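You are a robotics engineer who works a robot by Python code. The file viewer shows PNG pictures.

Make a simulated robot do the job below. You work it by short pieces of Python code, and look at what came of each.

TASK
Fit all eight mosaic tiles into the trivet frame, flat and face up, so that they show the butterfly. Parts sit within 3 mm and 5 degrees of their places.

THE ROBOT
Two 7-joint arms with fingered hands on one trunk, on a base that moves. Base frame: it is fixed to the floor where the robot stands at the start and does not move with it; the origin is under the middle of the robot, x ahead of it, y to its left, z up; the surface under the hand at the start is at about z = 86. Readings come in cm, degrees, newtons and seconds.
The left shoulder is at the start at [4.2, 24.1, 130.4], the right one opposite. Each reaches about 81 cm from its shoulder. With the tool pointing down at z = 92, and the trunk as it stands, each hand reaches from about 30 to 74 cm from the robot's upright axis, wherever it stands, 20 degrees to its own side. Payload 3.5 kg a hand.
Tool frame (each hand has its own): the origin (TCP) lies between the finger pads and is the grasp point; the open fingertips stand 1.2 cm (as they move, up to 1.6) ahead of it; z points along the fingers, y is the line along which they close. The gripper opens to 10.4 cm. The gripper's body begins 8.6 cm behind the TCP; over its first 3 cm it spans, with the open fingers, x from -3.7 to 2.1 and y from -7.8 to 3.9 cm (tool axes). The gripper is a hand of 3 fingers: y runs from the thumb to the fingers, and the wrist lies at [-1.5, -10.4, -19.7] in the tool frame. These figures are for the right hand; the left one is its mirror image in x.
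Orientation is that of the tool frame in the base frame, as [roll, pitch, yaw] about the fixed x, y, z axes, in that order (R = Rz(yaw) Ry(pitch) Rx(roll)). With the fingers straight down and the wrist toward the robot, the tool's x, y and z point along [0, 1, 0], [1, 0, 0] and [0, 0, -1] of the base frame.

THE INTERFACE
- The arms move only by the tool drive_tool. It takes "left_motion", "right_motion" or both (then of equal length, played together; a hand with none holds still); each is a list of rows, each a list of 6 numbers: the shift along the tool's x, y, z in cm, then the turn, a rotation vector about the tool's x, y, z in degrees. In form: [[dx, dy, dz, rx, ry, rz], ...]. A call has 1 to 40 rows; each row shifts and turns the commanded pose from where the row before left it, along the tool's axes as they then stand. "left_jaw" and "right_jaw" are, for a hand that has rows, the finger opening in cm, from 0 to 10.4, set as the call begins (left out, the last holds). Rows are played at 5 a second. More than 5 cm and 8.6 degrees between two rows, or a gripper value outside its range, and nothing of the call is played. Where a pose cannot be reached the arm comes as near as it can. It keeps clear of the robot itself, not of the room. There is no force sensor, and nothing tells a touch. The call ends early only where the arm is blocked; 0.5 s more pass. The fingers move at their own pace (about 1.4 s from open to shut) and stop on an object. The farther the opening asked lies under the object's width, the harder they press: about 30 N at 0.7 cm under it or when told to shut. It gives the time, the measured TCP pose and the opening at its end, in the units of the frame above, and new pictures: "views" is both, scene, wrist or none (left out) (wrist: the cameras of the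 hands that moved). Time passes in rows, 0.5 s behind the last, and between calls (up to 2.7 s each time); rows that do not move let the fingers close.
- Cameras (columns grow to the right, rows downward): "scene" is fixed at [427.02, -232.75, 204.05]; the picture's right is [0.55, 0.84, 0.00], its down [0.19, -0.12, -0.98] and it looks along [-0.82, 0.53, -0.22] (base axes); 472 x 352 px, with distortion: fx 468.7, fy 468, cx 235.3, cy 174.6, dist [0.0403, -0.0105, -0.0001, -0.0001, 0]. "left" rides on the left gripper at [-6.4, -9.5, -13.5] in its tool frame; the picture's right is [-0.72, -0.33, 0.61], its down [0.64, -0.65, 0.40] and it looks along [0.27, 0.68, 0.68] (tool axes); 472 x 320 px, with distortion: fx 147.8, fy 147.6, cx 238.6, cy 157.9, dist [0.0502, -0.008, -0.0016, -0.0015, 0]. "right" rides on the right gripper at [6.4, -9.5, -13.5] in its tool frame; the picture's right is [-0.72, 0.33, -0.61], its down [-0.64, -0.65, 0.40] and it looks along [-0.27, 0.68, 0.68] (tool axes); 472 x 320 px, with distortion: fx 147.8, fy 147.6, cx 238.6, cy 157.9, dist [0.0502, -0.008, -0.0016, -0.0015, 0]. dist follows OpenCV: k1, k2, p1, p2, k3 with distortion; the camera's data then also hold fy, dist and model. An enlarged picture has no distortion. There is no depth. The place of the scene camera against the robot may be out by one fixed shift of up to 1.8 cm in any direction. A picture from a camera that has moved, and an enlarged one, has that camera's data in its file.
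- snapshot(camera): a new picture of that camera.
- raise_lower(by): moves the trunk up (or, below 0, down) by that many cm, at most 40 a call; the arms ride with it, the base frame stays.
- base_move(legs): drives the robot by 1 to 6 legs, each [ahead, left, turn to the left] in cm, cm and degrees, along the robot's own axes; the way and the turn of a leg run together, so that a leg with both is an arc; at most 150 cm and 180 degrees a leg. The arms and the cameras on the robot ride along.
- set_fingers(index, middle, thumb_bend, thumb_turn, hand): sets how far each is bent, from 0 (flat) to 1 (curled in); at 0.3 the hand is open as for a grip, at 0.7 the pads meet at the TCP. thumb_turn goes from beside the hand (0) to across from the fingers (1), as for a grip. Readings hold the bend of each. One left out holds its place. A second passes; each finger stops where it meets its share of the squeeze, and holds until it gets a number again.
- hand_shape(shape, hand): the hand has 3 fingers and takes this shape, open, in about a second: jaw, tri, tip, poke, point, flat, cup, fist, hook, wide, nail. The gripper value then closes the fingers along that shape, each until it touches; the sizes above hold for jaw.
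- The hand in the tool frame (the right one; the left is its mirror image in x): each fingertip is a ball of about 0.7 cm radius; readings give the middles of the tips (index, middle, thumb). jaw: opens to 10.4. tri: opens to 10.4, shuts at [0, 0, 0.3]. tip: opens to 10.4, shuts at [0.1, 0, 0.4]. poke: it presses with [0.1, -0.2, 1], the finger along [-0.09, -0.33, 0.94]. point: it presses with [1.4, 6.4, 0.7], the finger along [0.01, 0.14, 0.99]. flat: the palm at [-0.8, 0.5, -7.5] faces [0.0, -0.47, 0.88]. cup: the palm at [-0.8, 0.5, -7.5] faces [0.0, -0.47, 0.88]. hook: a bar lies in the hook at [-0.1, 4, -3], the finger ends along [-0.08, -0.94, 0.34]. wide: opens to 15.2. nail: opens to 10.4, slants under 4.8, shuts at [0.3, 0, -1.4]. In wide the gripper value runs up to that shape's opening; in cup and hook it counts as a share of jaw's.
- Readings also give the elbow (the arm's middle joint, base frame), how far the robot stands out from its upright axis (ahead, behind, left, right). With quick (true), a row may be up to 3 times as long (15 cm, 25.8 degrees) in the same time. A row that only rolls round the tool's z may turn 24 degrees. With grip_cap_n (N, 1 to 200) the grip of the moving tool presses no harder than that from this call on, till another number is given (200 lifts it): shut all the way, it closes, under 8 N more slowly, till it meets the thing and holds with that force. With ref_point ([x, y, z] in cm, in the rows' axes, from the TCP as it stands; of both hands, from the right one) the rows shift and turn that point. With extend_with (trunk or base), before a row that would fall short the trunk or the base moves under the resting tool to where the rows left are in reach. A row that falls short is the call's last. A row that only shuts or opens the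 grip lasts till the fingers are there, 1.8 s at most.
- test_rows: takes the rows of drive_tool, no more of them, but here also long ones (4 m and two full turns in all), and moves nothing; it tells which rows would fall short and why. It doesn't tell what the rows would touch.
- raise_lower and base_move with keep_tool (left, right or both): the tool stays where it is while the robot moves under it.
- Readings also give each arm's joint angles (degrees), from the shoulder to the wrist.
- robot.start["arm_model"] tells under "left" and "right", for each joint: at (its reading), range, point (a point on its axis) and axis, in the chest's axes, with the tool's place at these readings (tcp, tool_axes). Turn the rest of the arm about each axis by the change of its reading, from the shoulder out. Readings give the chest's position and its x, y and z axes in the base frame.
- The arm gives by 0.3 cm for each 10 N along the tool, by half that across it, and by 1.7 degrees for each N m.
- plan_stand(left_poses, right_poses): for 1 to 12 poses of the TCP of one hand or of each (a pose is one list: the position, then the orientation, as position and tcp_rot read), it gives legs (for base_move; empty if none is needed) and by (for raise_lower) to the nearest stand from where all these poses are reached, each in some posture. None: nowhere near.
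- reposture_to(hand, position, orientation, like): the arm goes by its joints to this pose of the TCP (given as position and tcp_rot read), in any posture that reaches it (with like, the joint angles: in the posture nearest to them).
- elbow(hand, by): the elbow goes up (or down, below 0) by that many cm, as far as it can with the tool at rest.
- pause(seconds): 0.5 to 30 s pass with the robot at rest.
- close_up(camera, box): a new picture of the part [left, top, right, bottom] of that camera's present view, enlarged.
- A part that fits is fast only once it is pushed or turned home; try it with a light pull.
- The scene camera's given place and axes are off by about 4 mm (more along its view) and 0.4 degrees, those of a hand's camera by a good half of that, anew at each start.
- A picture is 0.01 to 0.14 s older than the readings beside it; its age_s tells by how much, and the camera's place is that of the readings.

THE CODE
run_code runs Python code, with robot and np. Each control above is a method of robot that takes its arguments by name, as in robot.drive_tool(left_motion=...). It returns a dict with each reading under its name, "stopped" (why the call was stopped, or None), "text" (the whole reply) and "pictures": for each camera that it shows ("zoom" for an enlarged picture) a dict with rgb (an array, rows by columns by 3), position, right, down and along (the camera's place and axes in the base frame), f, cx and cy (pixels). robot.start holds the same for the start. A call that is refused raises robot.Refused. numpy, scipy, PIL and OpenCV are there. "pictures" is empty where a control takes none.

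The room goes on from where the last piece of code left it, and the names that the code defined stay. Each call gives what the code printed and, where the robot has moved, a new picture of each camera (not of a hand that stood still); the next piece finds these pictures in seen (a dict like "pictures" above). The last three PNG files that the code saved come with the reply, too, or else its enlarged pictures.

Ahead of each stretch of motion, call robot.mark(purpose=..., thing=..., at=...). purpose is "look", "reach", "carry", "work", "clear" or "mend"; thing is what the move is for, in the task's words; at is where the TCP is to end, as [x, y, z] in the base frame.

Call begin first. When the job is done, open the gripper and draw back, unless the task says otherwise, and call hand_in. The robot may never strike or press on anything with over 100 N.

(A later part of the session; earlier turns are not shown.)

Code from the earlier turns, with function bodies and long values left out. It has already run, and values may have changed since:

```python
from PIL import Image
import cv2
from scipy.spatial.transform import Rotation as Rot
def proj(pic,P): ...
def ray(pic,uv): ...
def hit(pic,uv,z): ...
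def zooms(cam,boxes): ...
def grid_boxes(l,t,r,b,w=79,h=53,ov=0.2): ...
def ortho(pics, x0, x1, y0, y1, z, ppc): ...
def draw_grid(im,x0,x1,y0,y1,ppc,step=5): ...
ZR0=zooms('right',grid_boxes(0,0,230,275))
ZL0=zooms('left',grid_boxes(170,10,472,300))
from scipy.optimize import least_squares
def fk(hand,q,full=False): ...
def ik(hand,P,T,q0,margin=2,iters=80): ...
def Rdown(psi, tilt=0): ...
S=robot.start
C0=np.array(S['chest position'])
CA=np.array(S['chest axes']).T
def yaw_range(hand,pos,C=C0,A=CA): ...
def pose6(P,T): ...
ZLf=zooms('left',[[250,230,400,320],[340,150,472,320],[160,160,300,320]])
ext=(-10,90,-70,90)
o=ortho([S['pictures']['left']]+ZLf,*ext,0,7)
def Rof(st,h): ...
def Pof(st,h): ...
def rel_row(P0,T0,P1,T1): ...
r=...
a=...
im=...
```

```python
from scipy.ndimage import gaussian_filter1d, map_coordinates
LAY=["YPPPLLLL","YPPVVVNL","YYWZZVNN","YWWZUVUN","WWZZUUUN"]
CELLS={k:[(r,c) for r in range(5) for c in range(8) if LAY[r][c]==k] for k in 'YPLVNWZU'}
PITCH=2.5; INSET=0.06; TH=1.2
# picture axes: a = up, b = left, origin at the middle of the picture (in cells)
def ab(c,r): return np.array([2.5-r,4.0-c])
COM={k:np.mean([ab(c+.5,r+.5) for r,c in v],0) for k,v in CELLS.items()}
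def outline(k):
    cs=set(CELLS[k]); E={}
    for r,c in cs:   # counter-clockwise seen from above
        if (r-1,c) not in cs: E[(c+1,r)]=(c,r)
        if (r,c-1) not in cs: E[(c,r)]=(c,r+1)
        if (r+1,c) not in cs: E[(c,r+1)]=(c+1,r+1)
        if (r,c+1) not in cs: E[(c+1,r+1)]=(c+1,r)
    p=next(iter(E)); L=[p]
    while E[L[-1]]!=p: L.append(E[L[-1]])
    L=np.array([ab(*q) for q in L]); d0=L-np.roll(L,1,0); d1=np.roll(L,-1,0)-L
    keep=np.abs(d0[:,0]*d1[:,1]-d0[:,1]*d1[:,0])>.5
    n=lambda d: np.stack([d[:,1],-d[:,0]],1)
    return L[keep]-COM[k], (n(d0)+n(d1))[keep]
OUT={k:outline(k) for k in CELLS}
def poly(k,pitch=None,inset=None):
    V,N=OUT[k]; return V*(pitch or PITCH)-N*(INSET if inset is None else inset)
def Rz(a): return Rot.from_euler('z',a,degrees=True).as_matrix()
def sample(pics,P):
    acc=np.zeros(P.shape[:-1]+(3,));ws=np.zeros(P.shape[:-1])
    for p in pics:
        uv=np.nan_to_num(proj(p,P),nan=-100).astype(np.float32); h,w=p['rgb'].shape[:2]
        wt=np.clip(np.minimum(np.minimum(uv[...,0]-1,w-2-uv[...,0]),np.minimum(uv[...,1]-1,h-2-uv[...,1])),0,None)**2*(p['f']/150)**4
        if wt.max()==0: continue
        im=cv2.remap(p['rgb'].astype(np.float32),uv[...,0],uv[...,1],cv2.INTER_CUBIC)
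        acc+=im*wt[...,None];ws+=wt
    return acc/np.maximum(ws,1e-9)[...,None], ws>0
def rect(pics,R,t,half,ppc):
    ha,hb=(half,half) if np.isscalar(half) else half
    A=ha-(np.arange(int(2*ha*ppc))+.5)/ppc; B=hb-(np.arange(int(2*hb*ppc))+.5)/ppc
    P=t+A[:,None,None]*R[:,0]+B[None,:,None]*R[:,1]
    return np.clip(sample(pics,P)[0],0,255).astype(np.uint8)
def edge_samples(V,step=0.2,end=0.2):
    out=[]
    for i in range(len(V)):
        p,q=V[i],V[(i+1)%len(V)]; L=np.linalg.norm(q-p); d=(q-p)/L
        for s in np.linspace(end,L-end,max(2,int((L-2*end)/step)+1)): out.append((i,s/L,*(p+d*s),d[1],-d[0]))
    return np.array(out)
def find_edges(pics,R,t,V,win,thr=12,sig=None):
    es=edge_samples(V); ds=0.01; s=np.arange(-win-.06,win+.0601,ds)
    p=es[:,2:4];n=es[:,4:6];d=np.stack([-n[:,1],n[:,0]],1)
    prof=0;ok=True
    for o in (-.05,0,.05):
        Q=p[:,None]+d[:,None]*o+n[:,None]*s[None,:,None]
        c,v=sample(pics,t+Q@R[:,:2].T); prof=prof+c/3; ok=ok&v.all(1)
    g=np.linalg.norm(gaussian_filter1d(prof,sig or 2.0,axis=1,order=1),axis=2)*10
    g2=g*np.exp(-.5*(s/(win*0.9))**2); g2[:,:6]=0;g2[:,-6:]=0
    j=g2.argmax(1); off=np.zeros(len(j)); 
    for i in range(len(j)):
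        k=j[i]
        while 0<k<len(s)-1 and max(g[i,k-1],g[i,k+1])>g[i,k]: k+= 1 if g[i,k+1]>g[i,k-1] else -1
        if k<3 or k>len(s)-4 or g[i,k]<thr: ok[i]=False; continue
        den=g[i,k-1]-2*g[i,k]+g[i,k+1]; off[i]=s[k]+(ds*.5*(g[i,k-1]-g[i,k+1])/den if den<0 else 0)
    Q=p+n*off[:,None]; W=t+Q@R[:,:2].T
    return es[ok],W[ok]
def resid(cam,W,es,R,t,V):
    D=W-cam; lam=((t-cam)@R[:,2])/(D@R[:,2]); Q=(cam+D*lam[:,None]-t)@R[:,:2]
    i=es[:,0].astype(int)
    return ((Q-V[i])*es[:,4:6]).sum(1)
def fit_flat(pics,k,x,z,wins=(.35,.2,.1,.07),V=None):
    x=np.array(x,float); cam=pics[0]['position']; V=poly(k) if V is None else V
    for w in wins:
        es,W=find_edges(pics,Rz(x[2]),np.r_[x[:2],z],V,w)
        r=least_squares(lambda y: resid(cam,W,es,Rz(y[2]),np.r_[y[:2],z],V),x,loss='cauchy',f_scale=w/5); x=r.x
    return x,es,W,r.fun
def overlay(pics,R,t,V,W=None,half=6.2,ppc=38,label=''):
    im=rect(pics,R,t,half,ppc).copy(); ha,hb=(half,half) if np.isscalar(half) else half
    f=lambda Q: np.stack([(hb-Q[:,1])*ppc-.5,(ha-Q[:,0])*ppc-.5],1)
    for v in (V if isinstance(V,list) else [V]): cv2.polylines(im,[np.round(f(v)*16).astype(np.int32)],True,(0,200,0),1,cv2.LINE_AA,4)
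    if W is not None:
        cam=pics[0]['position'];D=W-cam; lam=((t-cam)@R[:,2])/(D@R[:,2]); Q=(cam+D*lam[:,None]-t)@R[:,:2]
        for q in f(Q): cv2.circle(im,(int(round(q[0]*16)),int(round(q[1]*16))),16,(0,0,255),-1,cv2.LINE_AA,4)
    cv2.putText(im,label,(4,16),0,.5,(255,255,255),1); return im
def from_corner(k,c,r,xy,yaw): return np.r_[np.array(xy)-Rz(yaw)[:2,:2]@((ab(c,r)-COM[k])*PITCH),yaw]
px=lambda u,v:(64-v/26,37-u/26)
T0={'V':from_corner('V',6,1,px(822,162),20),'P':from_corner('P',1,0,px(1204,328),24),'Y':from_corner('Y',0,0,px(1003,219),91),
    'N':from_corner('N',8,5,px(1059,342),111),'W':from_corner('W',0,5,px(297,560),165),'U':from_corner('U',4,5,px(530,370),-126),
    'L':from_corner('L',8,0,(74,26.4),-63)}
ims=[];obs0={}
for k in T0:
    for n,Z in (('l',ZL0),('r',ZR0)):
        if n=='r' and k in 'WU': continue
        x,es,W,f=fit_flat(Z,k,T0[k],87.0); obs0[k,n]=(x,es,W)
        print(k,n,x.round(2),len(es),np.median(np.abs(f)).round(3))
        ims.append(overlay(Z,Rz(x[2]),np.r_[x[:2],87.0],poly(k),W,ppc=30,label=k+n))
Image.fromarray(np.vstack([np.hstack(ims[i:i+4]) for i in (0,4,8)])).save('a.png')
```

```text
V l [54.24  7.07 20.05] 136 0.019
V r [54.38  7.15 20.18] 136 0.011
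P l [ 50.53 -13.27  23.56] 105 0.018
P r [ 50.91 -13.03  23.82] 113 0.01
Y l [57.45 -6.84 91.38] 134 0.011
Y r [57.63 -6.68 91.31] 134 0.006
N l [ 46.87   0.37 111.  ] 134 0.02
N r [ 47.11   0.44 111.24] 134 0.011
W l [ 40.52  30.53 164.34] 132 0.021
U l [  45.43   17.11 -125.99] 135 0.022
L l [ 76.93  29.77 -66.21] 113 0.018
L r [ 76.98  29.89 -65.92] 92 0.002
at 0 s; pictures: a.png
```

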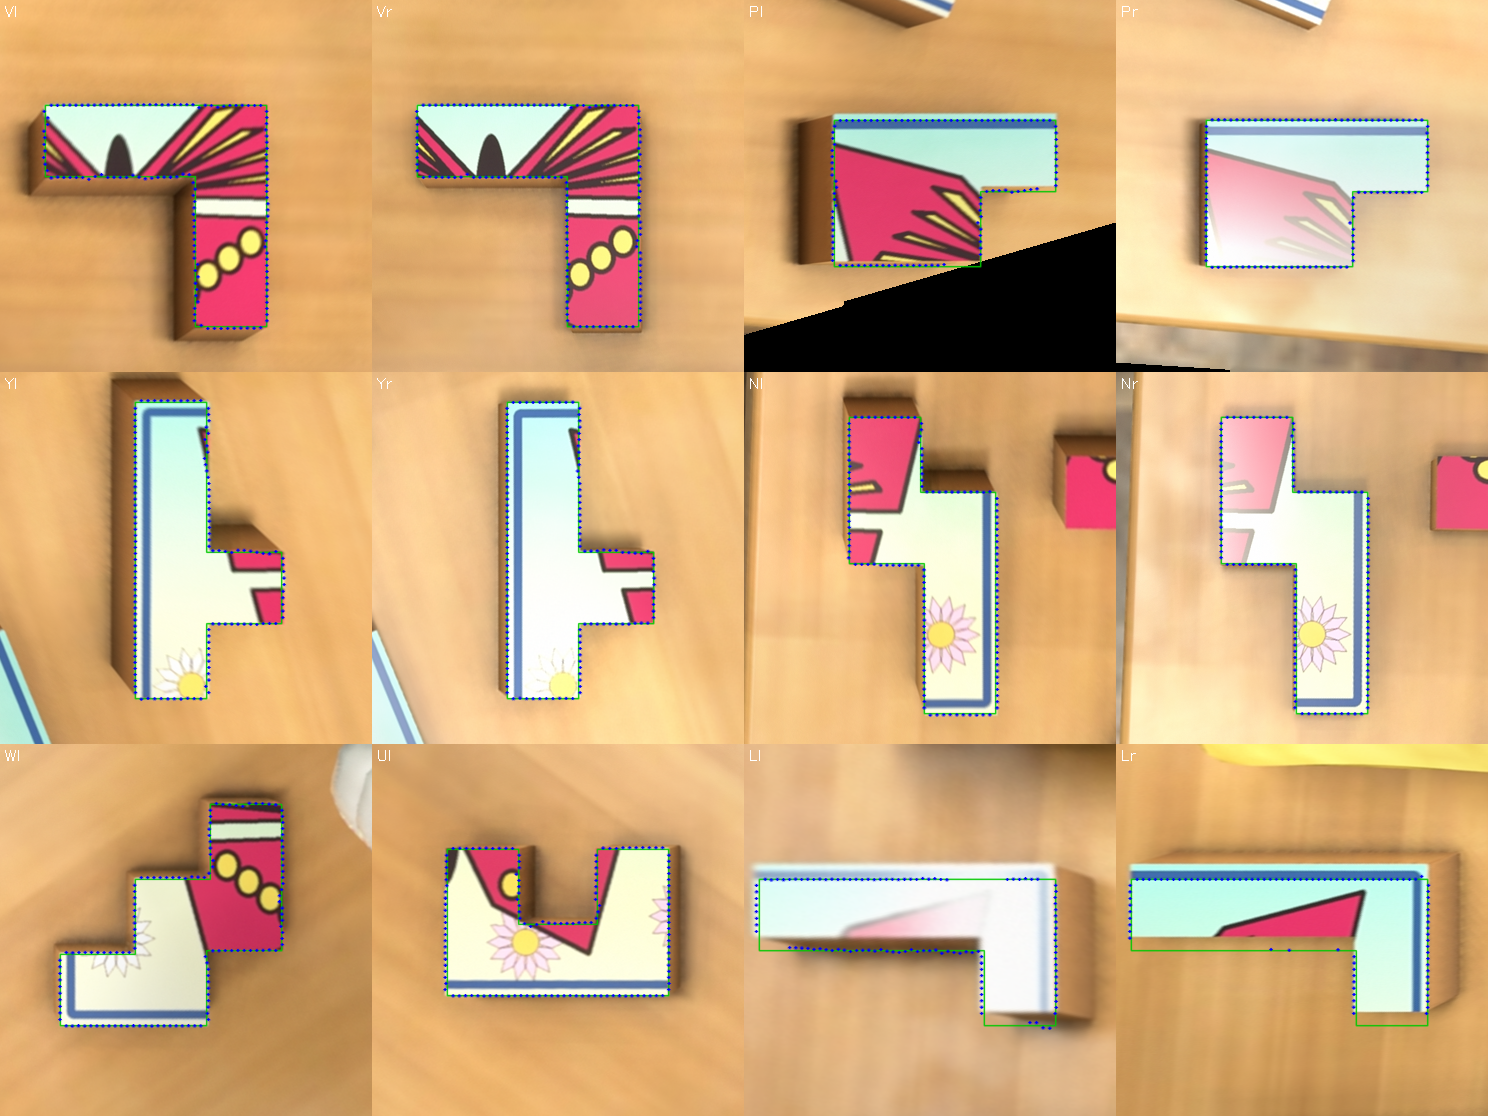

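```python
def coarse(pics,k,x,z,rng=0.8,dyaw=(0,),V=None):
    V=poly(k) if V is None else V; best=None; ppc=20; half=np.abs(V).max()+rng+.5
    es=edge_samples(V,0.15)
    for dy in dyaw:
        im=rect(pics,Rz(x[2]+dy),np.r_[x[:2],z],half,ppc).astype(np.float32)
        ga=np.linalg.norm(gaussian_filter1d(im,1.0,axis=0,order=1),axis=2); gb=np.linalg.norm(gaussian_filter1d(im,1.0,axis=1,order=1),axis=2)
        ga=np.minimum(ga,14);gb=np.minimum(gb,14)
        n=int(rng*ppc); sc=np.zeros((2*n+1,2*n+1))
        for e in es:
            r=int(round((half-e[2])*ppc-.5));c=int(round((half-e[3])*ppc-.5))
            sc+=(ga if abs(e[4])>.5 else gb)[r-n:r+n+1,c-n:c+n+1]
        i,j=np.unravel_index(sc.argmax(),sc.shape)
        if best is None or sc.max()>best[0]:
            best=(sc.max(),np.r_[x[:2]+Rz(x[2]+dy)[:2,:2]@np.array([(n-i)/ppc,(n-j)/ppc]),x[2]+dy])
    return best[1]
def locate(pics,k,x,z,rng=0.8,dyaw=(-2,-1,0,1,2)):
    return fit_flat(pics,k,coarse(pics,k,np.array(x,float),z,rng,dyaw),z,wins=(.12,.08,.06))
for (k,n),(x,es,W) in list(obs0.items()):
    Z=ZL0 if n=='l' else ZR0
    x,es,W,f=locate(Z,k,x,87.0); obs0[k,n]=(x,es,W); cam=Z[0]['position']
    r=least_squares(lambda y: resid(cam,W,es,Rz(y[2]),np.r_[y[:2],87.0],poly(k,y[3],y[4])),np.r_[x,2.5,.06],loss='cauchy',f_scale=.015)
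    print(k,n,r.x.round(3),np.median(np.abs(r.fun)).round(4))
# thickness: project the outline at several depths
ims=[]
for k,n in (('Y','l'),('V','l'),('L','r')):
    Z=ZL0 if n=='l' else ZR0; x=obs0[k,n][0]
    for th in (1.0,1.2):
        ims.append(overlay(Z,Rz(x[2]),np.r_[x[:2],87-th],poly(k),None,half=6,ppc=40,label=k+str(th)))
Image.fromarray(np.vstack([np.hstack(ims[0::2]),np.hstack(ims[1::2])])).save('a.png')
ext=(58,82,28,48)
Image.fromarray(np.hstack([draw_grid((255*(ortho(Z,*ext,86.8,36)/255.)**.55).astype(np.uint8),*ext,36,2) for Z in (ZR0,ZL0)])).save('b.png')
```

```text
V l [5.4224e+01 7.0770e+00 2.0041e+01 2.5110e+00 5.0000e-02] 0.0092
V r [5.4388e+01 7.1450e+00 2.0297e+01 2.4940e+00 4.1000e-02] 0.0065
P l [ 5.0704e+01 -1.3168e+01  2.3559e+01  2.5090e+00  4.4000e-02] 0.0074
P r [ 5.0908e+01 -1.3029e+01  2.3812e+01  2.4840e+00  3.6000e-02] 0.0033
Y l [ 5.7485e+01 -6.8200e+00  9.1363e+01  2.4950e+00  2.4000e-02] 0.0044
Y r [ 5.7642e+01 -6.6790e+00  9.1374e+01  2.4830e+00  3.1000e-02] 0.0034
N l [4.68930e+01 3.62000e-01 1.11039e+02 2.49800e+00 3.30000e-02] 0.0028
N r [4.71060e+01 4.39000e-01 1.11099e+02 2.48500e+00 3.20000e-02] 0.002
W l [4.04960e+01 3.05420e+01 1.64443e+02 2.49300e+00 2.50000e-02] 0.0056
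U l [ 4.54390e+01  1.70780e+01 -1.25977e+02  2.50400e+00  3.90000e-02] 0.0071
L l [ 7.7238e+01  2.9384e+01 -6.6083e+01  2.5150e+00  2.7000e-02] 0.0063
L r [ 7.7195e+01  2.9455e+01 -6.5941e+01  2.4960e+00  3.0000e-02] 0.004
at 0 s; pictures: a.png, b.png
```

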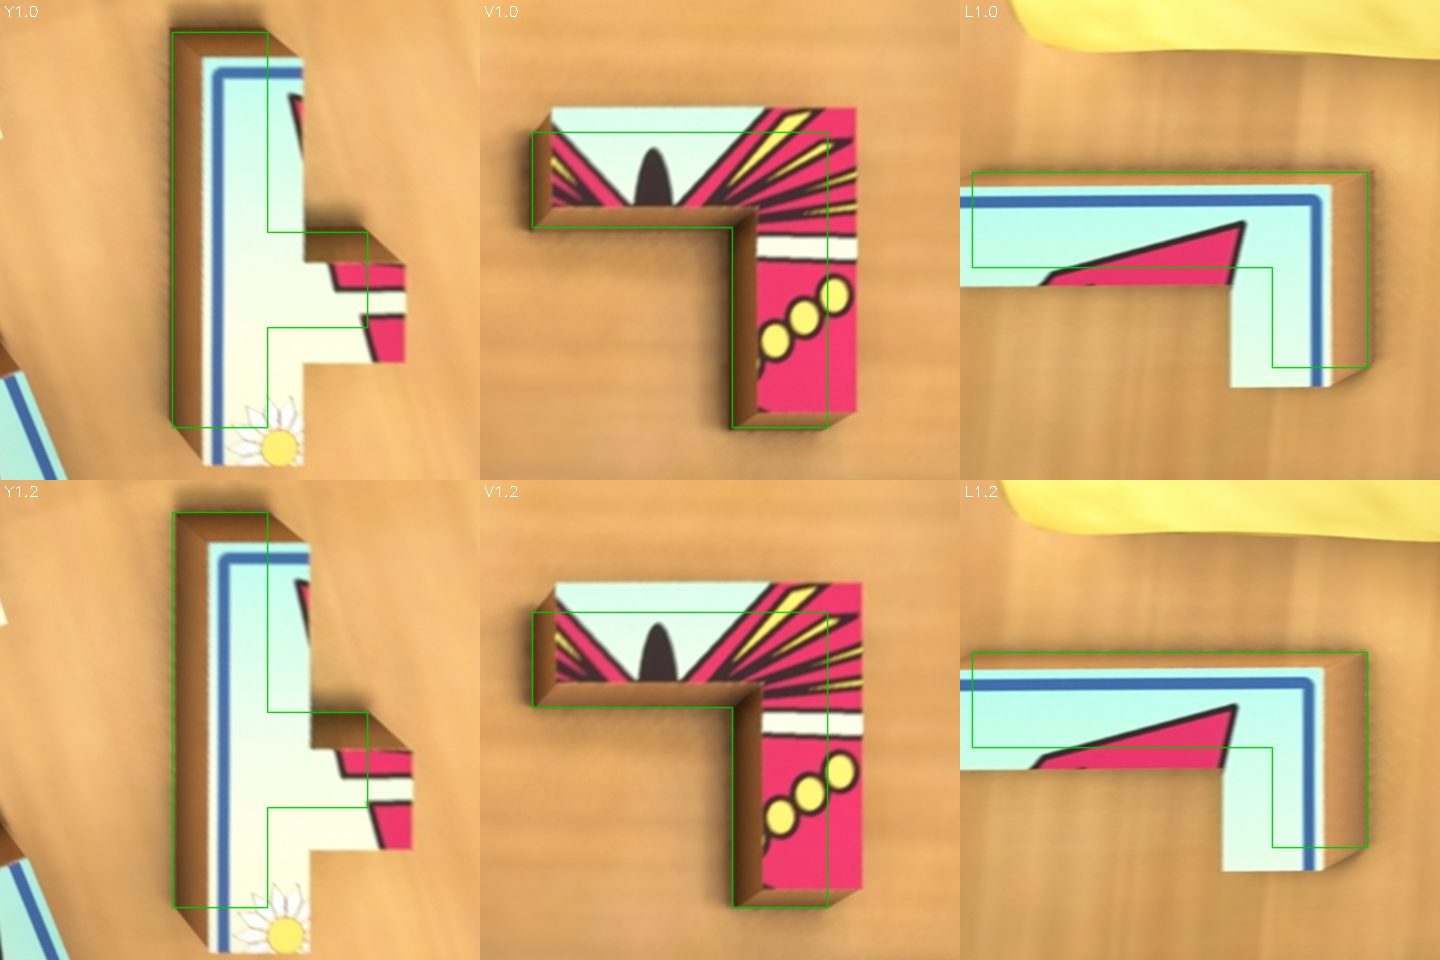

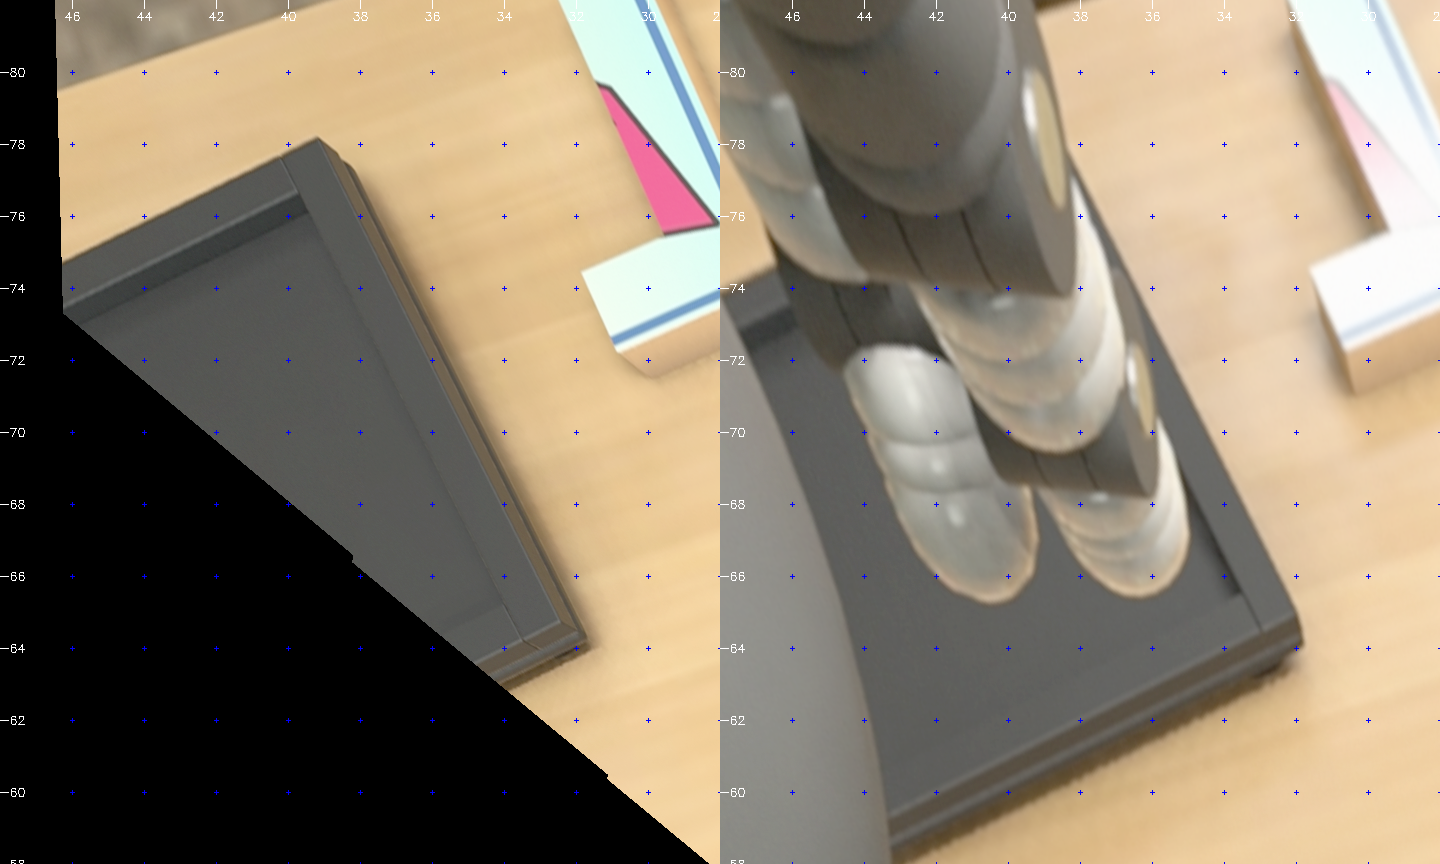

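```python
np.set_printoptions(suppress=True,linewidth=160)
INSET=0.04
TP={k:obs0[k,'l'][0].copy() for k in T0}; TP['Z']=np.array([49.5,46.0,-39.])
FR=np.array([66.4,45.9,26.7])
# grip: (col,row) of the pinch middle, hand heading against the picture's up, width in cells
GR={'P':((2.3,1.0),0,2),'L':((6.3,0.5),0,1),'V':((4.5,1.5),0,1),'Y':((0.5,1.35),-90,1),'N':((7.0,2.65),-90,2),
    'W':((2.0,3.5),-90,2),'Z':((3.55,3.5),0,3),'U':((5.5,4.1),90,3)}
def grip_pose(k,x,g=None):
    (c,r),h,w=g or GR[k]
    return x[:2]+Rz(x[2])[:2,:2]@((ab(c,r)-COM[k])*PITCH), (x[2]+h+180)%360-180
def target(k,F=None):
    F=FR if F is None else F
    return np.r_[F[:2]+Rz(F[2])[:2,:2]@(COM[k]*PITCH),F[2]]
for k in GR: print(k,grip_pose(k,TP[k]),grip_pose(k,target(k)))
def chest_at(bx,by,hd,dz):
    return np.array([bx,by,0])+Rz(hd)@np.array([2.08,0,130.6+dz]), Rz(hd)@CA
def wrist(P,T): return P+T@np.array([1.5,-10.4,-19.7])
def evalstand(bx,by,hd,dz):
    C,A=chest_at(bx,by,hd,dz); sh=C+A@np.array([2,24.05,0]); out={}
    for k in GR:
        for nm,x in (('p',TP[k]),('t',target(k))):
            xy,ps=grip_pose(k,x); w=wrist(np.r_[xy,87.5],Rdown(ps)); wl=Rz(-hd)@(w-np.array([bx,by,0]))
            out[k+nm]=(round(np.linalg.norm(w-sh)),round(wl[0]),round(wl[1]))
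    return out
edge_d=lambda x,y:0.947*x+0.321*y-38.6
for st in [(5,20,0,-10),(7,15,0,-10),(8,12,-10,-10),(5,20,-10,-10),(3,25,-20,-10),(6,18,-20,-10),(6,18,-20,0)]:
    print(st,round(edge_d(*st[:2]),1),evalstand(*st))
```

```text
P (array([ 50.48118627, -13.2354105 ]), np.float64(23.66679562824052)) (array([67.84053696, 51.38177465]), np.float64(26.69999999999999))
L (array([77.44883188, 28.96200985]), np.float64(-66.17371740808984)) (array([73.45044118, 43.00970951]), np.float64(26.69999999999999))
V (array([55.3085614 ,  8.51966136]), np.float64(20.060996786737178)) (array([69.19507722, 45.90658326]), np.float64(26.69999999999999))
Y (array([56.90922949, -4.98269592]), np.float64(1.3719509604411542)) (array([65.0369015 , 55.00879177]), np.float64(-63.3))
N (array([46.43132491,  0.87274303]), np.float64(21.349628657250975)) (array([69.43487822, 39.03121996]), np.float64(-63.3))
W (array([40.23919691, 31.38156011]), np.float64(74.32892397201323)) (array([61.91997654, 49.24355945]), np.float64(-63.3))
Z (array([49.42133495, 45.90285675]), np.float64(-39.0)) (array([63.66108766, 45.78174532]), np.float64(26.69999999999999))
U (array([45.43210223, 17.10768952]), np.float64(-35.98977027993092)) (array([64.51146069, 40.7525813 ]), np.float64(116.69999999999999))
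(5, 20, 0, -10) -27.4 {'Pp': (69, 35, -36), 'Pt': (51, 53, 28), 'Lp': (67, 70, 19), 'Lt': (56, 58, 20), 'Vp': (54, 40, -14), 'Vt': (52, 54, 23), 'Yp': (62, 41, -24), 'Yt': (58, 57, 45), 'Np': (55, 31, -22), 'Nt': (59, 61, 29), 'Wp': (37, 31, 2), 'Wt': (53, 54, 39), 'Zp': (37, 37, 34), 'Zt': (47, 49, 22), 'Up': (37, 33, 4), 'Ut': (62, 63, 11)}
(7, 15, 0, -10) -27.2 {'Pp': (64, 33, -31), 'Pt': (49, 51, 33), 'Lp': (65, 68, 24), 'Lt': (54, 56, 25), 'Vp': (49, 38, -9), 'Vt': (50, 52, 28), 'Yp': (57, 39, -19), 'Yt': (58, 55, 50), 'Np': (50, 29, -17), 'Nt': (57, 59, 34), 'Wp': (33, 29, 7), 'Wt': (53, 52, 44), 'Zp': (37, 35, 39), 'Zt': (45, 47, 27), 'Up': (33, 31, 9), 'Ut': (59, 61, 16)}
(8, 12, -10, -10) -27.2 {'Pp': (58, 37, -22), 'Pt': (46, 43, 44), 'Lp': (60, 61, 38), 'Lt': (49, 50, 37), 'Vp': (43, 37, 1), 'Vt': (46, 45, 39), 'Yp': (51, 41, -9), 'Yt': (56, 44, 61), 'Np': (44, 30, -8), 'Nt': (54, 51, 47), 'Wp': (27, 26, 14), 'Wt': (51, 42, 55), 'Zp': (35, 27, 47), 'Zt': (40, 40, 38), 'Up': (28, 27, 17), 'Ut': (53, 56, 29)}
(5, 20, -10, -10) -27.4 {'Pp': (66, 41, -29), 'Pt': (47, 47, 37), 'Lp': (63, 65, 31), 'Lt': (52, 54, 30), 'Vp': (50, 42, -6), 'Vt': (48, 49, 32), 'Yp': (59, 45, -16), 'Yt': (55, 48, 54), 'Np': (52, 34, -16), 'Nt': (55, 55, 39), 'Wp': (34, 30, 7), 'Wt': (50, 46, 48), 'Zp': (34, 31, 40), 'Zt': (43, 44, 31), 'Up': (34, 32, 10), 'Ut': (58, 60, 22)}
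(3, 25, -20, -10) -27.7 {'Pp': (68, 49, -26), 'Pt': (45, 44, 40), 'Lp': (61, 62, 38), 'Lt': (51, 52, 34), 'Vp': (52, 46, -3), 'Vt': (46, 47, 36), 'Yp': (60, 51, -12), 'Yt': (52, 41, 58), 'Np': (54, 40, -14), 'Nt': (53, 51, 44), 'Wp': (35, 32, 8), 'Wt': (47, 41, 51), 'Zp': (31, 27, 40), 'Zt': (41, 42, 34), 'Up': (34, 33, 11), 'Ut': (57, 59, 28)}
(6, 18, -20, -10) -27.1 {'Pp': (61, 44, -20), 'Pt': (43, 38, 46), 'Lp': (58, 57, 43), 'Lt': (47, 47, 40), 'Vp': (45, 41, 2), 'Vt': (43, 42, 41), 'Yp': (53, 45, -7), 'Yt': (52, 36, 63), 'Np': (47, 35, -8), 'Nt': (51, 46, 50), 'Wp': (28, 27, 14), 'Wt': (47, 35, 57), 'Zp': (31, 22, 46), 'Zt': (38, 36, 39), 'Up': (28, 28, 17), 'Ut': (52, 54, 33)}
(6, 18, -20, 0) -27.1 {'Pp': (64, 44, -20), 'Pt': (47, 38, 46), 'Lp': (61, 57, 43), 'Lt': (51, 47, 40), 'Vp': (48, 41, 2), 'Vt': (47, 42, 41), 'Yp': (57, 45, -7), 'Yt': (56, 36, 63), 'Np': (50, 35, -8), 'Nt': (54, 46, 50), 'Wp': (34, 27, 14), 'Wt': (51, 35, 57), 'Zp': (37, 22, 46), 'Zt': (43, 36, 39), 'Up': (34, 28, 17), 'Ut': (56, 54, 33)}
at 0 s; pictures: none, as the robot has not moved
```

```python
res=[]
for hd in (-10,-15,-20,-25,-30,-35,-40):
  for dz in (0,-5,-10,-15):
    best=None
    for by in range(0,30,2):
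        bx=(-26.5+38.6-0.321*by)/0.947
        e=evalstand(bx,by,hd,dz); d=[v[0] for v in e.values()]
        if best is None or max(d)<best[0]: best=(max(d),min(d),round(bx,1),by,max(e,key=lambda k:e[k][0]))
    print(hd,dz,best)
def emu(st,P,T):
    bx,by,hd,dz=st
    return Rz(-hd)@(P-np.array([bx,by,0]))+np.array([0.14,0.11,-dz]), Rz(-hd)@T
for st in [(8.7,12,-25,-10),(8.7,12,-30,-8)]:
    print(st)
    for k in GR:
        for nm,x in (('p',TP[k]),('t',target(k))):
            xy,ps=grip_pose(k,x); P,T=emu(st,np.r_[xy,87.3],Rdown(ps))
            r=robot.test_rows(left_motion=[rel_row(Pof(S,'left'),Rof(S,'left'),P,T)])
            q,e=ik('left',CA.T@(P-C0),CA.T@T,[30,40,-10,90,20,-70,20]); el=C0+CA@fk('left',q,True)[2][3]
            print(k,nm,q.round(0),round(e,1),'elb',round(el[2]+st[3]),r['text'].split('\n')[0][:170])
```

```text
-10 0 (61, 29, 11.4, 4, 'Lp')
-10 -5 (59, 26, 10.7, 6, 'Lp')
-10 -10 (58, 22, 11.4, 4, 'Lp')
-10 -15 (57, 19, 11.4, 4, 'Lp')
-15 0 (60, 28, 11.4, 4, 'Yt')
-15 -5 (58, 25, 10.7, 6, 'Lp')
-15 -10 (57, 20, 11.4, 4, 'Yt')
-15 -15 (56, 17, 11.4, 4, 'Yt')
-20 0 (58, 28, 10.1, 8, 'Lp')
-20 -5 (56, 24, 10.1, 8, 'Lp')
-20 -10 (55, 21, 10.1, 8, 'Lp')
-20 -15 (54, 18, 10.1, 8, 'Lp')
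-25 0 (57, 28, 9.4, 10, 'Lp')
-25 -5 (55, 24, 9.4, 10, 'Lp')
-25 -10 (54, 19, 10.1, 8, 'Lp')
-25 -15 (53, 16, 10.1, 8, 'Lp')
-30 0 (56, 28, 8.7, 12, 'Lp')
-30 -5 (54, 24, 8.7, 12, 'Lp')
-30 -10 (53, 19, 9.4, 10, 'Yt')
-30 -15 (52, 15, 9.4, 10, 'Yt')
-35 0 (55, 27, 8.0, 14, 'Pp')
-35 -5 (53, 23, 8.0, 14, 'Pp')
-35 -10 (52, 18, 8.7, 12, 'Yt')
-35 -15 (51, 15, 8.7, 12, 'Yt')
-40 0 (55, 26, 8.0, 14, 'Yt')
-40 -5 (53, 22, 8.0, 14, 'Yt')
-40 -10 (51, 18, 8.0, 14, 'Lp')
-40 -15 (50, 15, 8.0, 14, 'Lp')
(8.7, 12, -25, -10)
P p [  50.  -21.  -54.   61.  -11. -111.   96.] 0.0 elb 103 every row is in reach
P t [ -9.  49.  26. 102.  26. -78.  44.] 0.0 elb 102 every row is in reach
L p [ 48.  45. -20.  54.  76. -74. -57.] 0.0 elb 106 every row is in reach
L t [ 15.  43.   8.  94.  15. -84.  45.] 0.0 elb 100 every row is in reach
V p [  20.   -0.  -28.  114.  -30. -113.   57.] 0.0 elb 92 every row is in reach
V t [  1.  46.  17. 104.  20. -84.  47.] 0.0 elb 100 every row is in reach
Y p [  36.   -5.  -40.   90.  -17. -102.   60.] 0.0 elb 97 every row is in reach
Y t [ -9.  68.  21.  61. 104. -77. -79.] 0.0 elb 110 every row is in reach
N p [  12.  -18.  -37.  108.  -51. -112.   59.] 0.0 elb 93 left hand would fall short: row 1 (row 1: joint 4 at its end (1 is at the shoulder); short by 24.5 cm and 45.0 degrees; another posture of the arm reaches the last pose; 
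N t [ 13.  62.  -2.  78.  90. -69. -53.] 0.0 elb 107 every row is in reach
W p [ -12.  -21.   -3.  142.  -69. -113.   61.] 2.0 elb 93 left hand would fall short: row 1 (row 1: joint 4 at its end (1 is at the shoulder); short by 21.0 cm and 99.0 degrees; the last pose is in reach with the trunk moved by 
W t [-26.  63.  34.  83. 100. -71. -65.] 0.0 elb 109 every row is in reach
Z p [-55.  38.  54. 124.  79. -59. -29.] 0.0 elb 107 left hand would fall short: row 1 (row 1: joint 4 at its end (1 is at the shoulder); short by 26.4 cm and 14.0 degrees; another posture of the arm reaches the last pose; 
Z t [-12.  44.  24. 116.  20. -86.  51.] 0.0 elb 100 every row is in reach
U p [ -1.  37. -19. 142.  20. -88.  30.] 2.3 elb 96 left hand would fall short: row 1 (row 1: joint 4 at its end (1 is at the shoulder); short by 15.6 cm and 10.0 degrees; the last pose is in reach with the trunk moved by 
U t [  44.   -2.   40.   83.  -68. -113.   83.] 0.0 elb 99 every row is in reach
(8.7, 12, -30, -8)
P p [  41.  -21.  -41.   66.  -28. -110.   89.] 0.0 elb 102 every row is in reach
P t [-20.  46.  36. 102.  26. -74.  44.] 0.0 elb 103 every row is in reach
L p [ 37.  51. -15.  59.  80. -70. -56.] 0.0 elb 108 every row is in reach
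L t [  3.  45.  16.  96.  17. -80.  49.] 0.0 elb 102 every row is in reach
V p [  16.    6.  -27.  116.  -27. -113.   63.] 0.0 elb 94 every row is in reach
V t [-11.  46.  26. 105.  21. -79.  49.] 0.0 elb 102 every row is in reach
Y p [  32.   -1.  -37.   94.  -18. -102.   61.] 0.0 elb 97 every row is in reach
Y t [-24.  64.  36.  60. 105. -76. -82.] 0.0 elb 111 every row is in reach
N p [   9.  -15.  -34.  111.  -51. -111.   62.] 0.0 elb 94 left hand would fall short: row 1 (row 1: joint 4 at its end (1 is at the shoulder); short by 22.8 cm and 49.0 degrees; another posture of the arm reaches the last pose; 
N t [ -5.  65.  11.  80.  95. -63. -55.] 0.0 elb 110 every row is in reach
W p [ -18.  -18.    1.  142.  -63. -113.   69.] 2.2 elb 95 left hand would fall short: row 1 (row 1: joint 4 at its end (1 is at the shoulder); short by 24.6 cm and 103.0 degrees; the last pose is in reach with the trunk moved by
W t [-36.  57.  44.  83. 100. -70. -69.] 0.0 elb 110 every row is in reach
Z p [-63.  33.  55. 122.  82. -51. -34.] 0.0 elb 111 left hand would fall short: row 1 (row 1: joint 4 at its end (1 is at the shoulder); short by 31.6 cm and 9.0 degrees; another posture of the arm reaches the last pose; w
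Z t [-23.  41.  32. 117.  20. -81.  51.] 0.0 elb 102 every row is in reach
U p [-13.  37. -12. 142.  17. -80.  30.] 2.6 elb 98 left hand would fall short: row 1 (row 1: joint 4 at its end (1 is at the shoulder); short by 16.9 cm and 5.0 degrees; the last pose is in reach with the trunk moved by 5
U t [  38.    1.   43.   86.  -64. -113.   83.] 0.0 elb 99 left hand would fall short: row 1 (row 1: joint 4 at its end (1 is at the shoulder); short by 26.4 cm and 135.0 degrees; another posture of the arm reaches the last pose;
at 0 s; pictures: scene
```

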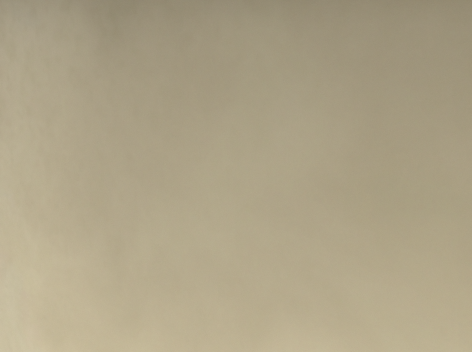

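```python
def test_path(st,wps,state=None):
    state=state or S
    P0,T0_=Pof(state,'left'),Rof(state,'left'); rows=[]
    for P,ps in wps:
        P,T=(emu(st,np.array(P,float),Rdown(ps)) if st else (np.array(P,float),Rdown(ps)))
        rows.append(rel_row(P0,T0_,P,T)); P0,T0_=P,T
    return robot.test_rows(left_motion=rows)['text'].split('\n')[0][:330]
st=(8.7,12,-30,0)
def job(k,g=None):
    a,pa=grip_pose(k,TP[k],g); b,pb=grip_pose(k,target(k),g)
    return [(np.r_[a,93],pa),(np.r_[a,87.2],pa),(np.r_[a,93],pa),(np.r_[b,93],pb),(np.r_[b,87.5],pb),(np.r_[b,93],pb)]
fr=[((63,44,96),0)]
print('W',test_path(st,job('W')))
for k in 'WYULNZVP': print(k,test_path(st,fr+job(k)))
for a,b in ('WY','YU','UL','LN','NZ','ZV','VP'): print(a,b,test_path(st,fr+job(a)[3:]+job(b)))
```

```text
W left hand would fall short: row 1, 2, 3, 4 (row 1: joint 4 at its end (1 is at the shoulder); short by 26.0 cm and 103.0 degrees; another posture of the arm reaches the last pose; with extend_with the robot looks for a place from which the rows are in reach)
W left hand would fall short: row 2, 4, 5 (row 2: joint 4 at its end (1 is at the shoulder); short by 10.7 cm and 30.0 degrees; another posture of the arm reaches the last pose; with extend_with the robot looks for a place from which the rows are in reach)
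Y every row is in reach
U left hand would fall short: row 2, 4, 5 (row 2: joint 4 at its end (1 is at the shoulder); short by 4.8 cm and 5.0 degrees; another posture of the arm reaches the last pose; with extend_with the robot looks for a place from which the rows are in reach)
L every row is in reach
N every row is in reach
Z every row is in reach
V every row is in reach
P every row is in reach
W Y every row is in reach
Y U left hand would fall short: row 5, 7, 8 (row 5: joint 4 at its end (1 is at the shoulder); short by 2.4 cm and 2.0 degrees; another posture of the arm reaches the last pose; with extend_with the robot looks for a place from which the rows are in reach)
U L left hand would fall short: row 5, 6, 7, 8 (row 5: joint 7 at its end (1 is at the shoulder); short by 11.1 cm and 112.0 degrees; another posture of the arm reaches the last pose; with extend_with the robot looks for a place from which the rows are in reach)
L N every row is in reach
N Z every row is in reach
Z V every row is in reach
V P every row is in reach
at 0 s; pictures: scene
```

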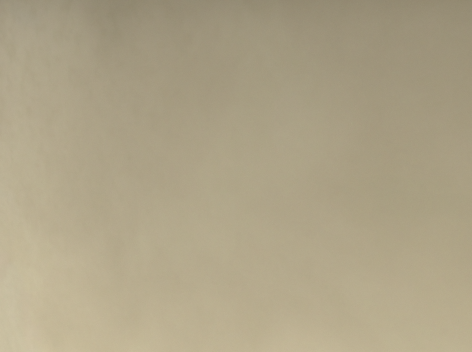

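```python
def dists(bx,by,hd,dz):
    C,A=chest_at(bx,by,hd,dz); sh=C+A@np.array([2,24.05,0]); far={};near={}
    for k in GR:
        for nm,x in (('p',TP[k]),('t',target(k))):
            xy,ps=grip_pose(k,x); w=wrist(np.r_[xy,87.0],Rdown(ps))
            far[k+nm]=np.linalg.norm(w-sh); near[k+nm]=np.linalg.norm(w+[0,0,4]-sh)
    return far,near
res=[]
for hd in range(-45,21,5):
  for dz in (-4,0,4,8):
    for by in range(-4,34,2):
      for d in (-26.5,-28,-30,-33):
        bx=(d+38.6-0.321*by)/0.947
        far,near=dists(bx,by,hd,dz)
        far2={k:v for k,v in far.items() if k!='Lp'}
        res.append((round(min(57.5-max(far.values()),min(near.values())-24.5),1),round(min(57.5-max(far2.values()),min(near.values())-24.5),1),round(bx,1),by,hd,dz,d,max(far,key=far.get),round(max(far.values()),1),min(near,key=near.get),round(min(near.values()),1)))
for r in sorted(res,reverse=True)[:12]: print(r)
print()
for r in sorted(res,key=lambda r:-r[1])[:8]: print(r)
```

```text
(np.float64(1.2), np.float64(1.2), 7.4, 16, -45, 4, -26.5, 'Yt', np.float64(56.3), 'Up', np.float64(26.7))
(np.float64(0.7), np.float64(0.7), 8.0, 14, -30, 0, -26.5, 'Pp', np.float64(56.8), 'Up', np.float64(25.8))
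(np.float64(0.7), np.float64(0.7), 6.4, 14, -35, 0, -28, 'Lp', np.float64(56.8), 'Wp', np.float64(25.2))
(np.float64(0.6), np.float64(0.6), 8.0, 14, -40, 4, -26.5, 'Yt', np.float64(56.9), 'Wp', np.float64(26.8))
(np.float64(0.5), np.float64(0.5), 5.8, 16, -40, 0, -28, 'Lp', np.float64(56.1), 'Wp', np.float64(25.0))
(np.float64(0.4), np.float64(0.4), 7.4, 16, -35, 0, -26.5, 'Pp', np.float64(57.1), 'Up', np.float64(25.5))
(np.float64(0.3), np.float64(0.5), 8.0, 14, -35, 4, -26.5, 'Lp', np.float64(57.2), 'Wp', np.float64(27.8))
(np.float64(0.3), np.float64(0.3), 8.0, 14, -45, 4, -26.5, 'Yt', np.float64(57.2), 'Wp', np.float64(25.9))
(np.float64(0.3), np.float64(0.3), 7.4, 16, -40, 4, -26.5, 'Pp', np.float64(57.2), 'Up', np.float64(27.6))
(np.float64(0.3), np.float64(0.3), 6.7, 18, -40, 0, -26.5, 'Pp', np.float64(57.2), 'Up', np.float64(25.3))
(np.float64(0.3), np.float64(0.3), 5.1, 18, -45, 0, -28, 'Pp', np.float64(55.9), 'Up', np.float64(24.8))
(np.float64(0.3), np.float64(0.3), 3.7, 16, -45, 0, -30, 'Lp', np.float64(57.0), 'Wp', np.float64(24.8))

(np.float64(1.2), np.float64(1.2), 7.4, 16, -45, 4, -26.5, 'Yt', np.float64(56.3), 'Up', np.float64(26.7))
(np.float64(0.1), np.float64(1.0), 3.0, 18, -45, 0, -30, 'Lp', np.float64(57.4), 'Wp', np.float64(25.9))
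(np.float64(-0.2), np.float64(1.0), 8.7, 12, -25, 0, -26.5, 'Lp', np.float64(57.7), 'Wp', np.float64(26.0))
(np.float64(-0.5), np.float64(0.7), 3.7, 16, -40, 0, -30, 'Lp', np.float64(58.0), 'Wp', np.float64(26.1))
(np.float64(0.7), np.float64(0.7), 6.4, 14, -35, 0, -28, 'Lp', np.float64(56.8), 'Wp', np.float64(25.2))
(np.float64(0.7), np.float64(0.7), 8.0, 14, -30, 0, -26.5, 'Pp', np.float64(56.8), 'Up', np.float64(25.8))
(np.float64(0.6), np.float64(0.6), 8.0, 14, -40, 4, -26.5, 'Yt', np.float64(56.9), 'Wp', np.float64(26.8))
(np.float64(-1.0), np.float64(0.6), 4.3, 14, -30, -4, -30, 'Lp', np.float64(58.5), 'Wp', np.float64(25.1))
at 0 s; pictures: none, as the robot has not moved
```

```python
def job(k,g=None):
    a,pa=grip_pose(k,TP[k],g); b,pb=grip_pose(k,target(k),g)
    return [(np.r_[a,91],pa),(np.r_[a,87.2],pa),(np.r_[a,90.5],pa),(np.r_[b,90.5],pb),(np.r_[b,87.5],pb),(np.r_[b,91],pb)]
for st in [(8.0,13,-30,5),(8.0,13,-25,5)]:
    print(st,[ {k:round(v) for k,v in d.items() if k[0] in 'WU'} for d in dists(*st)])
    print('W',test_path(st,job('W')))
    print('W via',test_path(st,[((52,26,98),20)]+job('W')))
    print('WU',test_path(st,[((52,26,98),20)]+job('W')+job('U')))
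    st=st[:3]+(-3,)
    print([ {k:round(v) for k,v in d.items() if k[0] not in 'WU'} for d in dists(*st)])
    for a,b in ('UY','YL','LN','NZ','ZV','VP'): print(a,b,test_path(st,fr+job(a)[3:]+job(b)))
```

```text
(8.0, 13, -30, 5) [{'Wp': 33, 'Wt': 53, 'Up': 33, 'Ut': 53}, {'Wp': 29, 'Wt': 51, 'Up': 30, 'Ut': 51}]
W left hand would fall short: row 1, 2, 3, 4 (row 1: joint 4 at its end (1 is at the shoulder); short by 30.1 cm and 103.0 degrees; another posture of the arm reaches the last pose; with extend_with the robot looks for a place from which the rows are in reach)
W via left hand would fall short: row 1, 2, 3, 4, 5 (row 1: joint 4 at its end (1 is at the shoulder); short by 17.7 cm and 49.0 degrees; another posture of the arm reaches the last pose; with extend_with the robot looks for a place from which the rows are in reach)
WU left hand would fall short: row 1, 2, 3, 4, 5 (row 1: joint 4 at its end (1 is at the shoulder); short by 17.7 cm and 49.0 degrees; another posture of the arm reaches the last pose; with extend_with the robot looks for a place from which the rows are in reach)
[{'Pp': 55, 'Pt': 43, 'Lp': 56, 'Lt': 46, 'Vp': 39, 'Vt': 43, 'Yp': 47, 'Yt': 55, 'Np': 41, 'Nt': 50, 'Zp': 35, 'Zt': 38}, {'Pp': 53, 'Pt': 42, 'Lp': 54, 'Lt': 44, 'Vp': 37, 'Vt': 41, 'Yp': 45, 'Yt': 53, 'Np': 39, 'Nt': 49, 'Zp': 33, 'Zt': 36}]
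U Y every row is in reach
Y L every row is in reach
L N every row is in reach
N Z every row is in reach
Z V every row is in reach
V P every row is in reach
(8.0, 13, -25, 5) [{'Wp': 34, 'Wt': 53, 'Up': 34, 'Ut': 54}, {'Wp': 31, 'Wt': 51, 'Up': 31, 'Ut': 52}]
W left hand would fall short: row 1, 2, 3, 4 (row 1: joint 4 at its end (1 is at the shoulder); short by 28.3 cm and 99.0 degrees; another posture of the arm reaches the last pose; with extend_with the robot looks for a place from which the rows are in reach)
W via left hand would fall short: row 1, 5 (row 1: joint 4 at its end (1 is at the shoulder); short by 16.0 cm and 43.0 degrees; another posture of the arm reaches the last pose; with extend_with the robot looks for a place from which the rows are in reach)
WU left hand would fall short: row 1, 5 (row 1: joint 4 at its end (1 is at the shoulder); short by 16.0 cm and 43.0 degrees; another posture of the arm reaches the last pose; with extend_with the robot looks for a place from which the rows are in reach)
[{'Pp': 56, 'Pt': 44, 'Lp': 57, 'Lt': 47, 'Vp': 41, 'Vt': 44, 'Yp': 49, 'Yt': 55, 'Np': 43, 'Nt': 51, 'Zp': 36, 'Zt': 39}, {'Pp': 55, 'Pt': 42, 'Lp': 56, 'Lt': 45, 'Vp': 39, 'Vt': 42, 'Yp': 47, 'Yt': 54, 'Np': 41, 'Nt': 50, 'Zp': 33, 'Zt': 37}]
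U Y every row is in reach
Y L every row is in reach
L N every row is in reach
N Z every row is in reach
Z V every row is in reach
V P every row is in reach
at 0 s; pictures: scene
```

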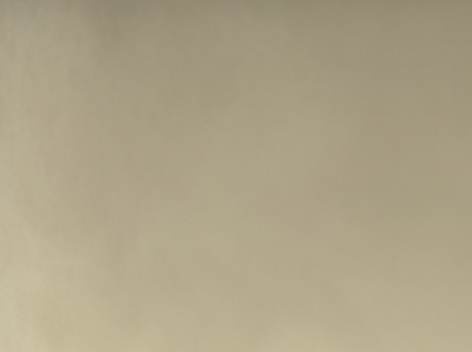

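```python
for st in [(8.0,14,-30,0),(8.0,13,-27,0),(8.0,13,-30,3),(8.0,13,-30,5)]:
    pre=[((56,21,98),-25),((52,31,94),30)]
    print(st,'W',test_path(st,pre+job('W')))
    print(st,'WU',test_path(st,pre+job('W')+job('U')))
    print(st,'U',test_path(st,fr+job('W')[3:]+job('U')))
```

```text
(8.0, 14, -30, 0) W left hand would fall short: row 3, 5 (row 3: the arm would meet the robot's body; short by 1.7 cm and 6.0 degrees; another posture of the arm reaches the last pose; with extend_with the robot looks for a place from which the rows are in reach)
(8.0, 14, -30, 0) WU left hand would fall short: row 3, 5 (row 3: the arm would meet the robot's body; short by 1.7 cm and 6.0 degrees; another posture of the arm reaches the last pose; with extend_with the robot looks for a place from which the rows are in reach)
(8.0, 14, -30, 0) U every row is in reach
(8.0, 13, -27, 0) W left hand would fall short: row 3, 5 (row 3: the arm would meet the robot's body; short by 1.2 cm and 5.0 degrees; another posture of the arm reaches the last pose; with extend_with the robot looks for a place from which the rows are in reach)
(8.0, 13, -27, 0) WU left hand would fall short: row 3, 5 (row 3: the arm would meet the robot's body; short by 1.2 cm and 5.0 degrees; another posture of the arm reaches the last pose; with extend_with the robot looks for a place from which the rows are in reach)
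(8.0, 13, -27, 0) U every row is in reach
(8.0, 13, -30, 3) W every row is in reach
(8.0, 13, -30, 3) WU every row is in reach
(8.0, 13, -30, 3) U every row is in reach
(8.0, 13, -30, 5) W every row is in reach
(8.0, 13, -30, 5) WU every row is in reach
(8.0, 13, -30, 5) U every row is in reach
at 0 s; pictures: scene
```

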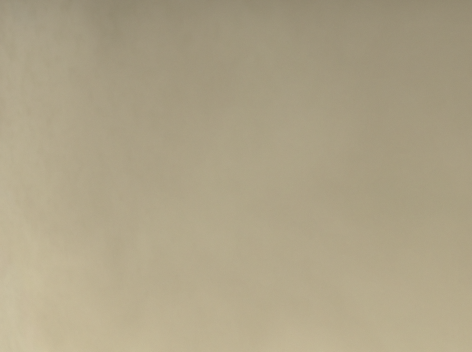

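```python
ST=S
def show(r):
    global ST
    ST=r
    print('t',r['clock'],'stopped',r['stopped'],'| L',r['left_position'],r['left_tcp_rot'],'w',r['left_width'],'tips',r['left_fingertips'],'\n  q',r['left_joint angles'],'elbow',r['left_elbow'],'base',r['robot x, y, heading'])
xy,ps=grip_pose('W',TP['W'])
robot.mark(purpose='reach',thing='mosaic tile (W-shaped, lower left corner)',at=[float(xy[0]),float(xy[1]),87.4])
r=robot.raise_lower(by=5); show(r)
d=np.array([8.0-0.14,13-0.11]); th=-30.2
v=Rz(-0.2-th/2)[:2,:2]@d/np.sinc(np.radians(th/2)/np.pi)
r=robot.base_move(legs=[[float(v[0]),float(v[1]),th]]); show(r); print(r['text'])
```

```text
t 1.2 stopped None | L [37.5, 28.51, 114.47] [-179.8, -0.1, 89.9] w 10.38 tips [[-0.59, 5.76, 0.31], [1.06, 5.9, 0.33], [0.06, -5.94, 0.13]] 
  q [20.0, 47.9, -5.7, 142.1, 43.5, -104.8, 40.4] elbow [12.16, 46.21, 117.01] base [0.14, 0.11, 0.2]
t 3.2 stopped None | L [54.62, 18.97, 114.72] [-179.8, -0.1, 59.7] w 10.38 tips [[-0.59, 5.76, 0.31], [1.06, 5.9, 0.33], [0.06, -5.94, 0.13]] 
  q [20.0, 47.9, -5.7, 142.1, 43.5, -104.8, 40.4] elbow [41.93, 47.24, 116.82] base [7.91, 13.17, -30.3]
clock: 3.2
left_position: [54.62, 18.97, 114.72]
left_tcp_rot: [-179.8, -0.1, 59.7]
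left_width: 10.38
left_shape: jaw
left_bend: [0.3, 0.3, 0.3, 0.97]
left_fingertips: [[-0.59, 5.76, 0.31], [1.06, 5.9, 0.33], [0.06, -5.94, 0.13]]
left_joint angles: [20.0, 47.9, -5.7, 142.1, 43.5, -104.8, 40.4]
left_elbow: [41.93, 47.24, 116.82]
right_position: [49.88, -22.13, 119.01]
right_tcp_rot: [-180.0, 0.0, 59.7]
right_width: 10.39
right_shape: jaw
right_bend: [0.3, 0.3, 0.3, 0.97]
right_fingertips: [[0.59, 5.74, 0.31], [-1.05, 5.92, 0.43], [0.04, -5.87, 0.21]]
right_joint angles: [54.1, 2.2, -27.5, 98.1, 9.3, -110.2, 29.5]
right_elbow: [21.05, -21.72, 118.89]
trunk travel left (down, up): [-45.0, 30.4]
robot x, y, heading: [7.91, 13.17, -30.3]
stands out: [61.5, 24.0, 53.8, 30.4]
chest position: [9.06, 12.64, 135.58]
chest axes: [[0.8625, -0.5046, -0.0385], [0.505, 0.8631, 0.0006], [0.0329, -0.02, 0.9993]]
at 3 s; pictures: scene, right, left
```

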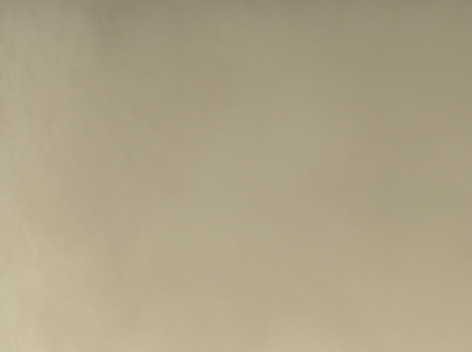

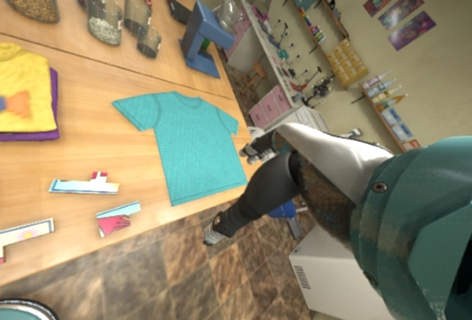

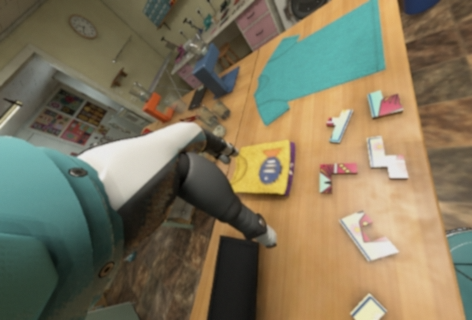

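```python
def shoot(pts,zoom=6,cam='left',base=None,pad=4):
    base=base or robot.snapshot(camera=cam)['pictures'][cam]
    uv=proj(base,np.asarray(pts,float)); uv=uv[~np.isnan(uv).any(1)]
    uv=uv[(uv[:,0]>-5)&(uv[:,0]<477)&(uv[:,1]>-5)&(uv[:,1]<325)]
    if len(uv)==0: return []
    w,h=472/zoom,320/zoom
    l,t=np.clip(uv.min(0)-pad,0,None); r=min(472,uv[:,0].max()+pad); b=min(320,uv[:,1].max()+pad)
    if r-l<w: l=np.clip((l+r-w)/2,0,472-w); r=l+w
    if b-t<h: t=np.clip((t+b-h)/2,0,320-h); b=t+h
    B=[q for q in grid_boxes(l,t,r,b,w,h,0.15) if ((uv[:,0]>q[0]-1)&(uv[:,0]<q[2]+1)&(uv[:,1]>q[1]-1)&(uv[:,1]<q[3]+1)).any()]
    return zooms(cam,[[q[0],q[1],min(q[2],472),min(q[3],320)] for q in B])
def area(x,z,ha,hb=None):
    hb=hb or ha; A,B=np.meshgrid(np.linspace(-ha,ha,25),np.linspace(-hb,hb,25))
    return np.c_[x[:2]+np.c_[A.ravel(),B.ravel()]@Rz(x[2])[:2,:2].T,np.full(A.size,z)]
def tile_pts(k,x,z,m=0.9):
    o=[]
    for r,c in CELLS[k]:
        p=x[:2]+Rz(x[2])[:2,:2]@((ab(c+.5,r+.5)-COM[k])*PITCH); o.append(area(np.r_[p,x[2]],z,1.25+m)[::7])
    return np.vstack(o)
VIEWS=[{'pics':ZL0,'st':S,'tiles':{k:obs0[k,'l'] for k in T0}}]
Z1=shoot(np.vstack([tile_pts(k,TP[k],87) for k in 'VYPNUW']+[area(FR,86.7,8.5,12.5)]))
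print(len(Z1))
v={'pics':Z1,'st':ST,'tiles':{}}; ims=[]
for k in 'VYPNU':
    x,es,W,f=locate(Z1,k,TP[k],87.0); v['tiles'][k]=(x,es,W); print(k,x.round(2),(x-TP[k]).round(2),np.median(np.abs(f)).round(3))
    ims.append(overlay(Z1,Rz(x[2]),np.r_[x[:2],87.0],poly(k),W,ppc=24,label=k))
VIEWS.append(v)
Image.fromarray(np.hstack(ims)).save('a.png')
box=lambda a,b:np.array([[a,-b],[a,b],[-a,b],[-a,-b]],float)
im=overlay(Z1,Rz(FR[2]),np.r_[FR[:2],86.8],[box(7.5,11.25),box(6.3,10.05)],half=(9,13),ppc=50)
Image.fromarray((255*(im/255.)**.55).astype(np.uint8)).save('b.png')
```

```text
21
V [54.32  6.92 20.26] [ 0.08 -0.14  0.2 ] 0.006
Y [57.61 -7.   91.45] [ 0.15 -0.15  0.07] 0.009
P [ 50.83 -13.37  23.62] [ 0.12 -0.24 -0.04] 0.011
N [ 46.99   0.2  111.02] [ 0.1  -0.18 -0.33] 0.01
U [  45.54   16.93 -125.96] [ 0.1  -0.18  0.03] 0.004
at 3 s; pictures: a.png, b.png
```

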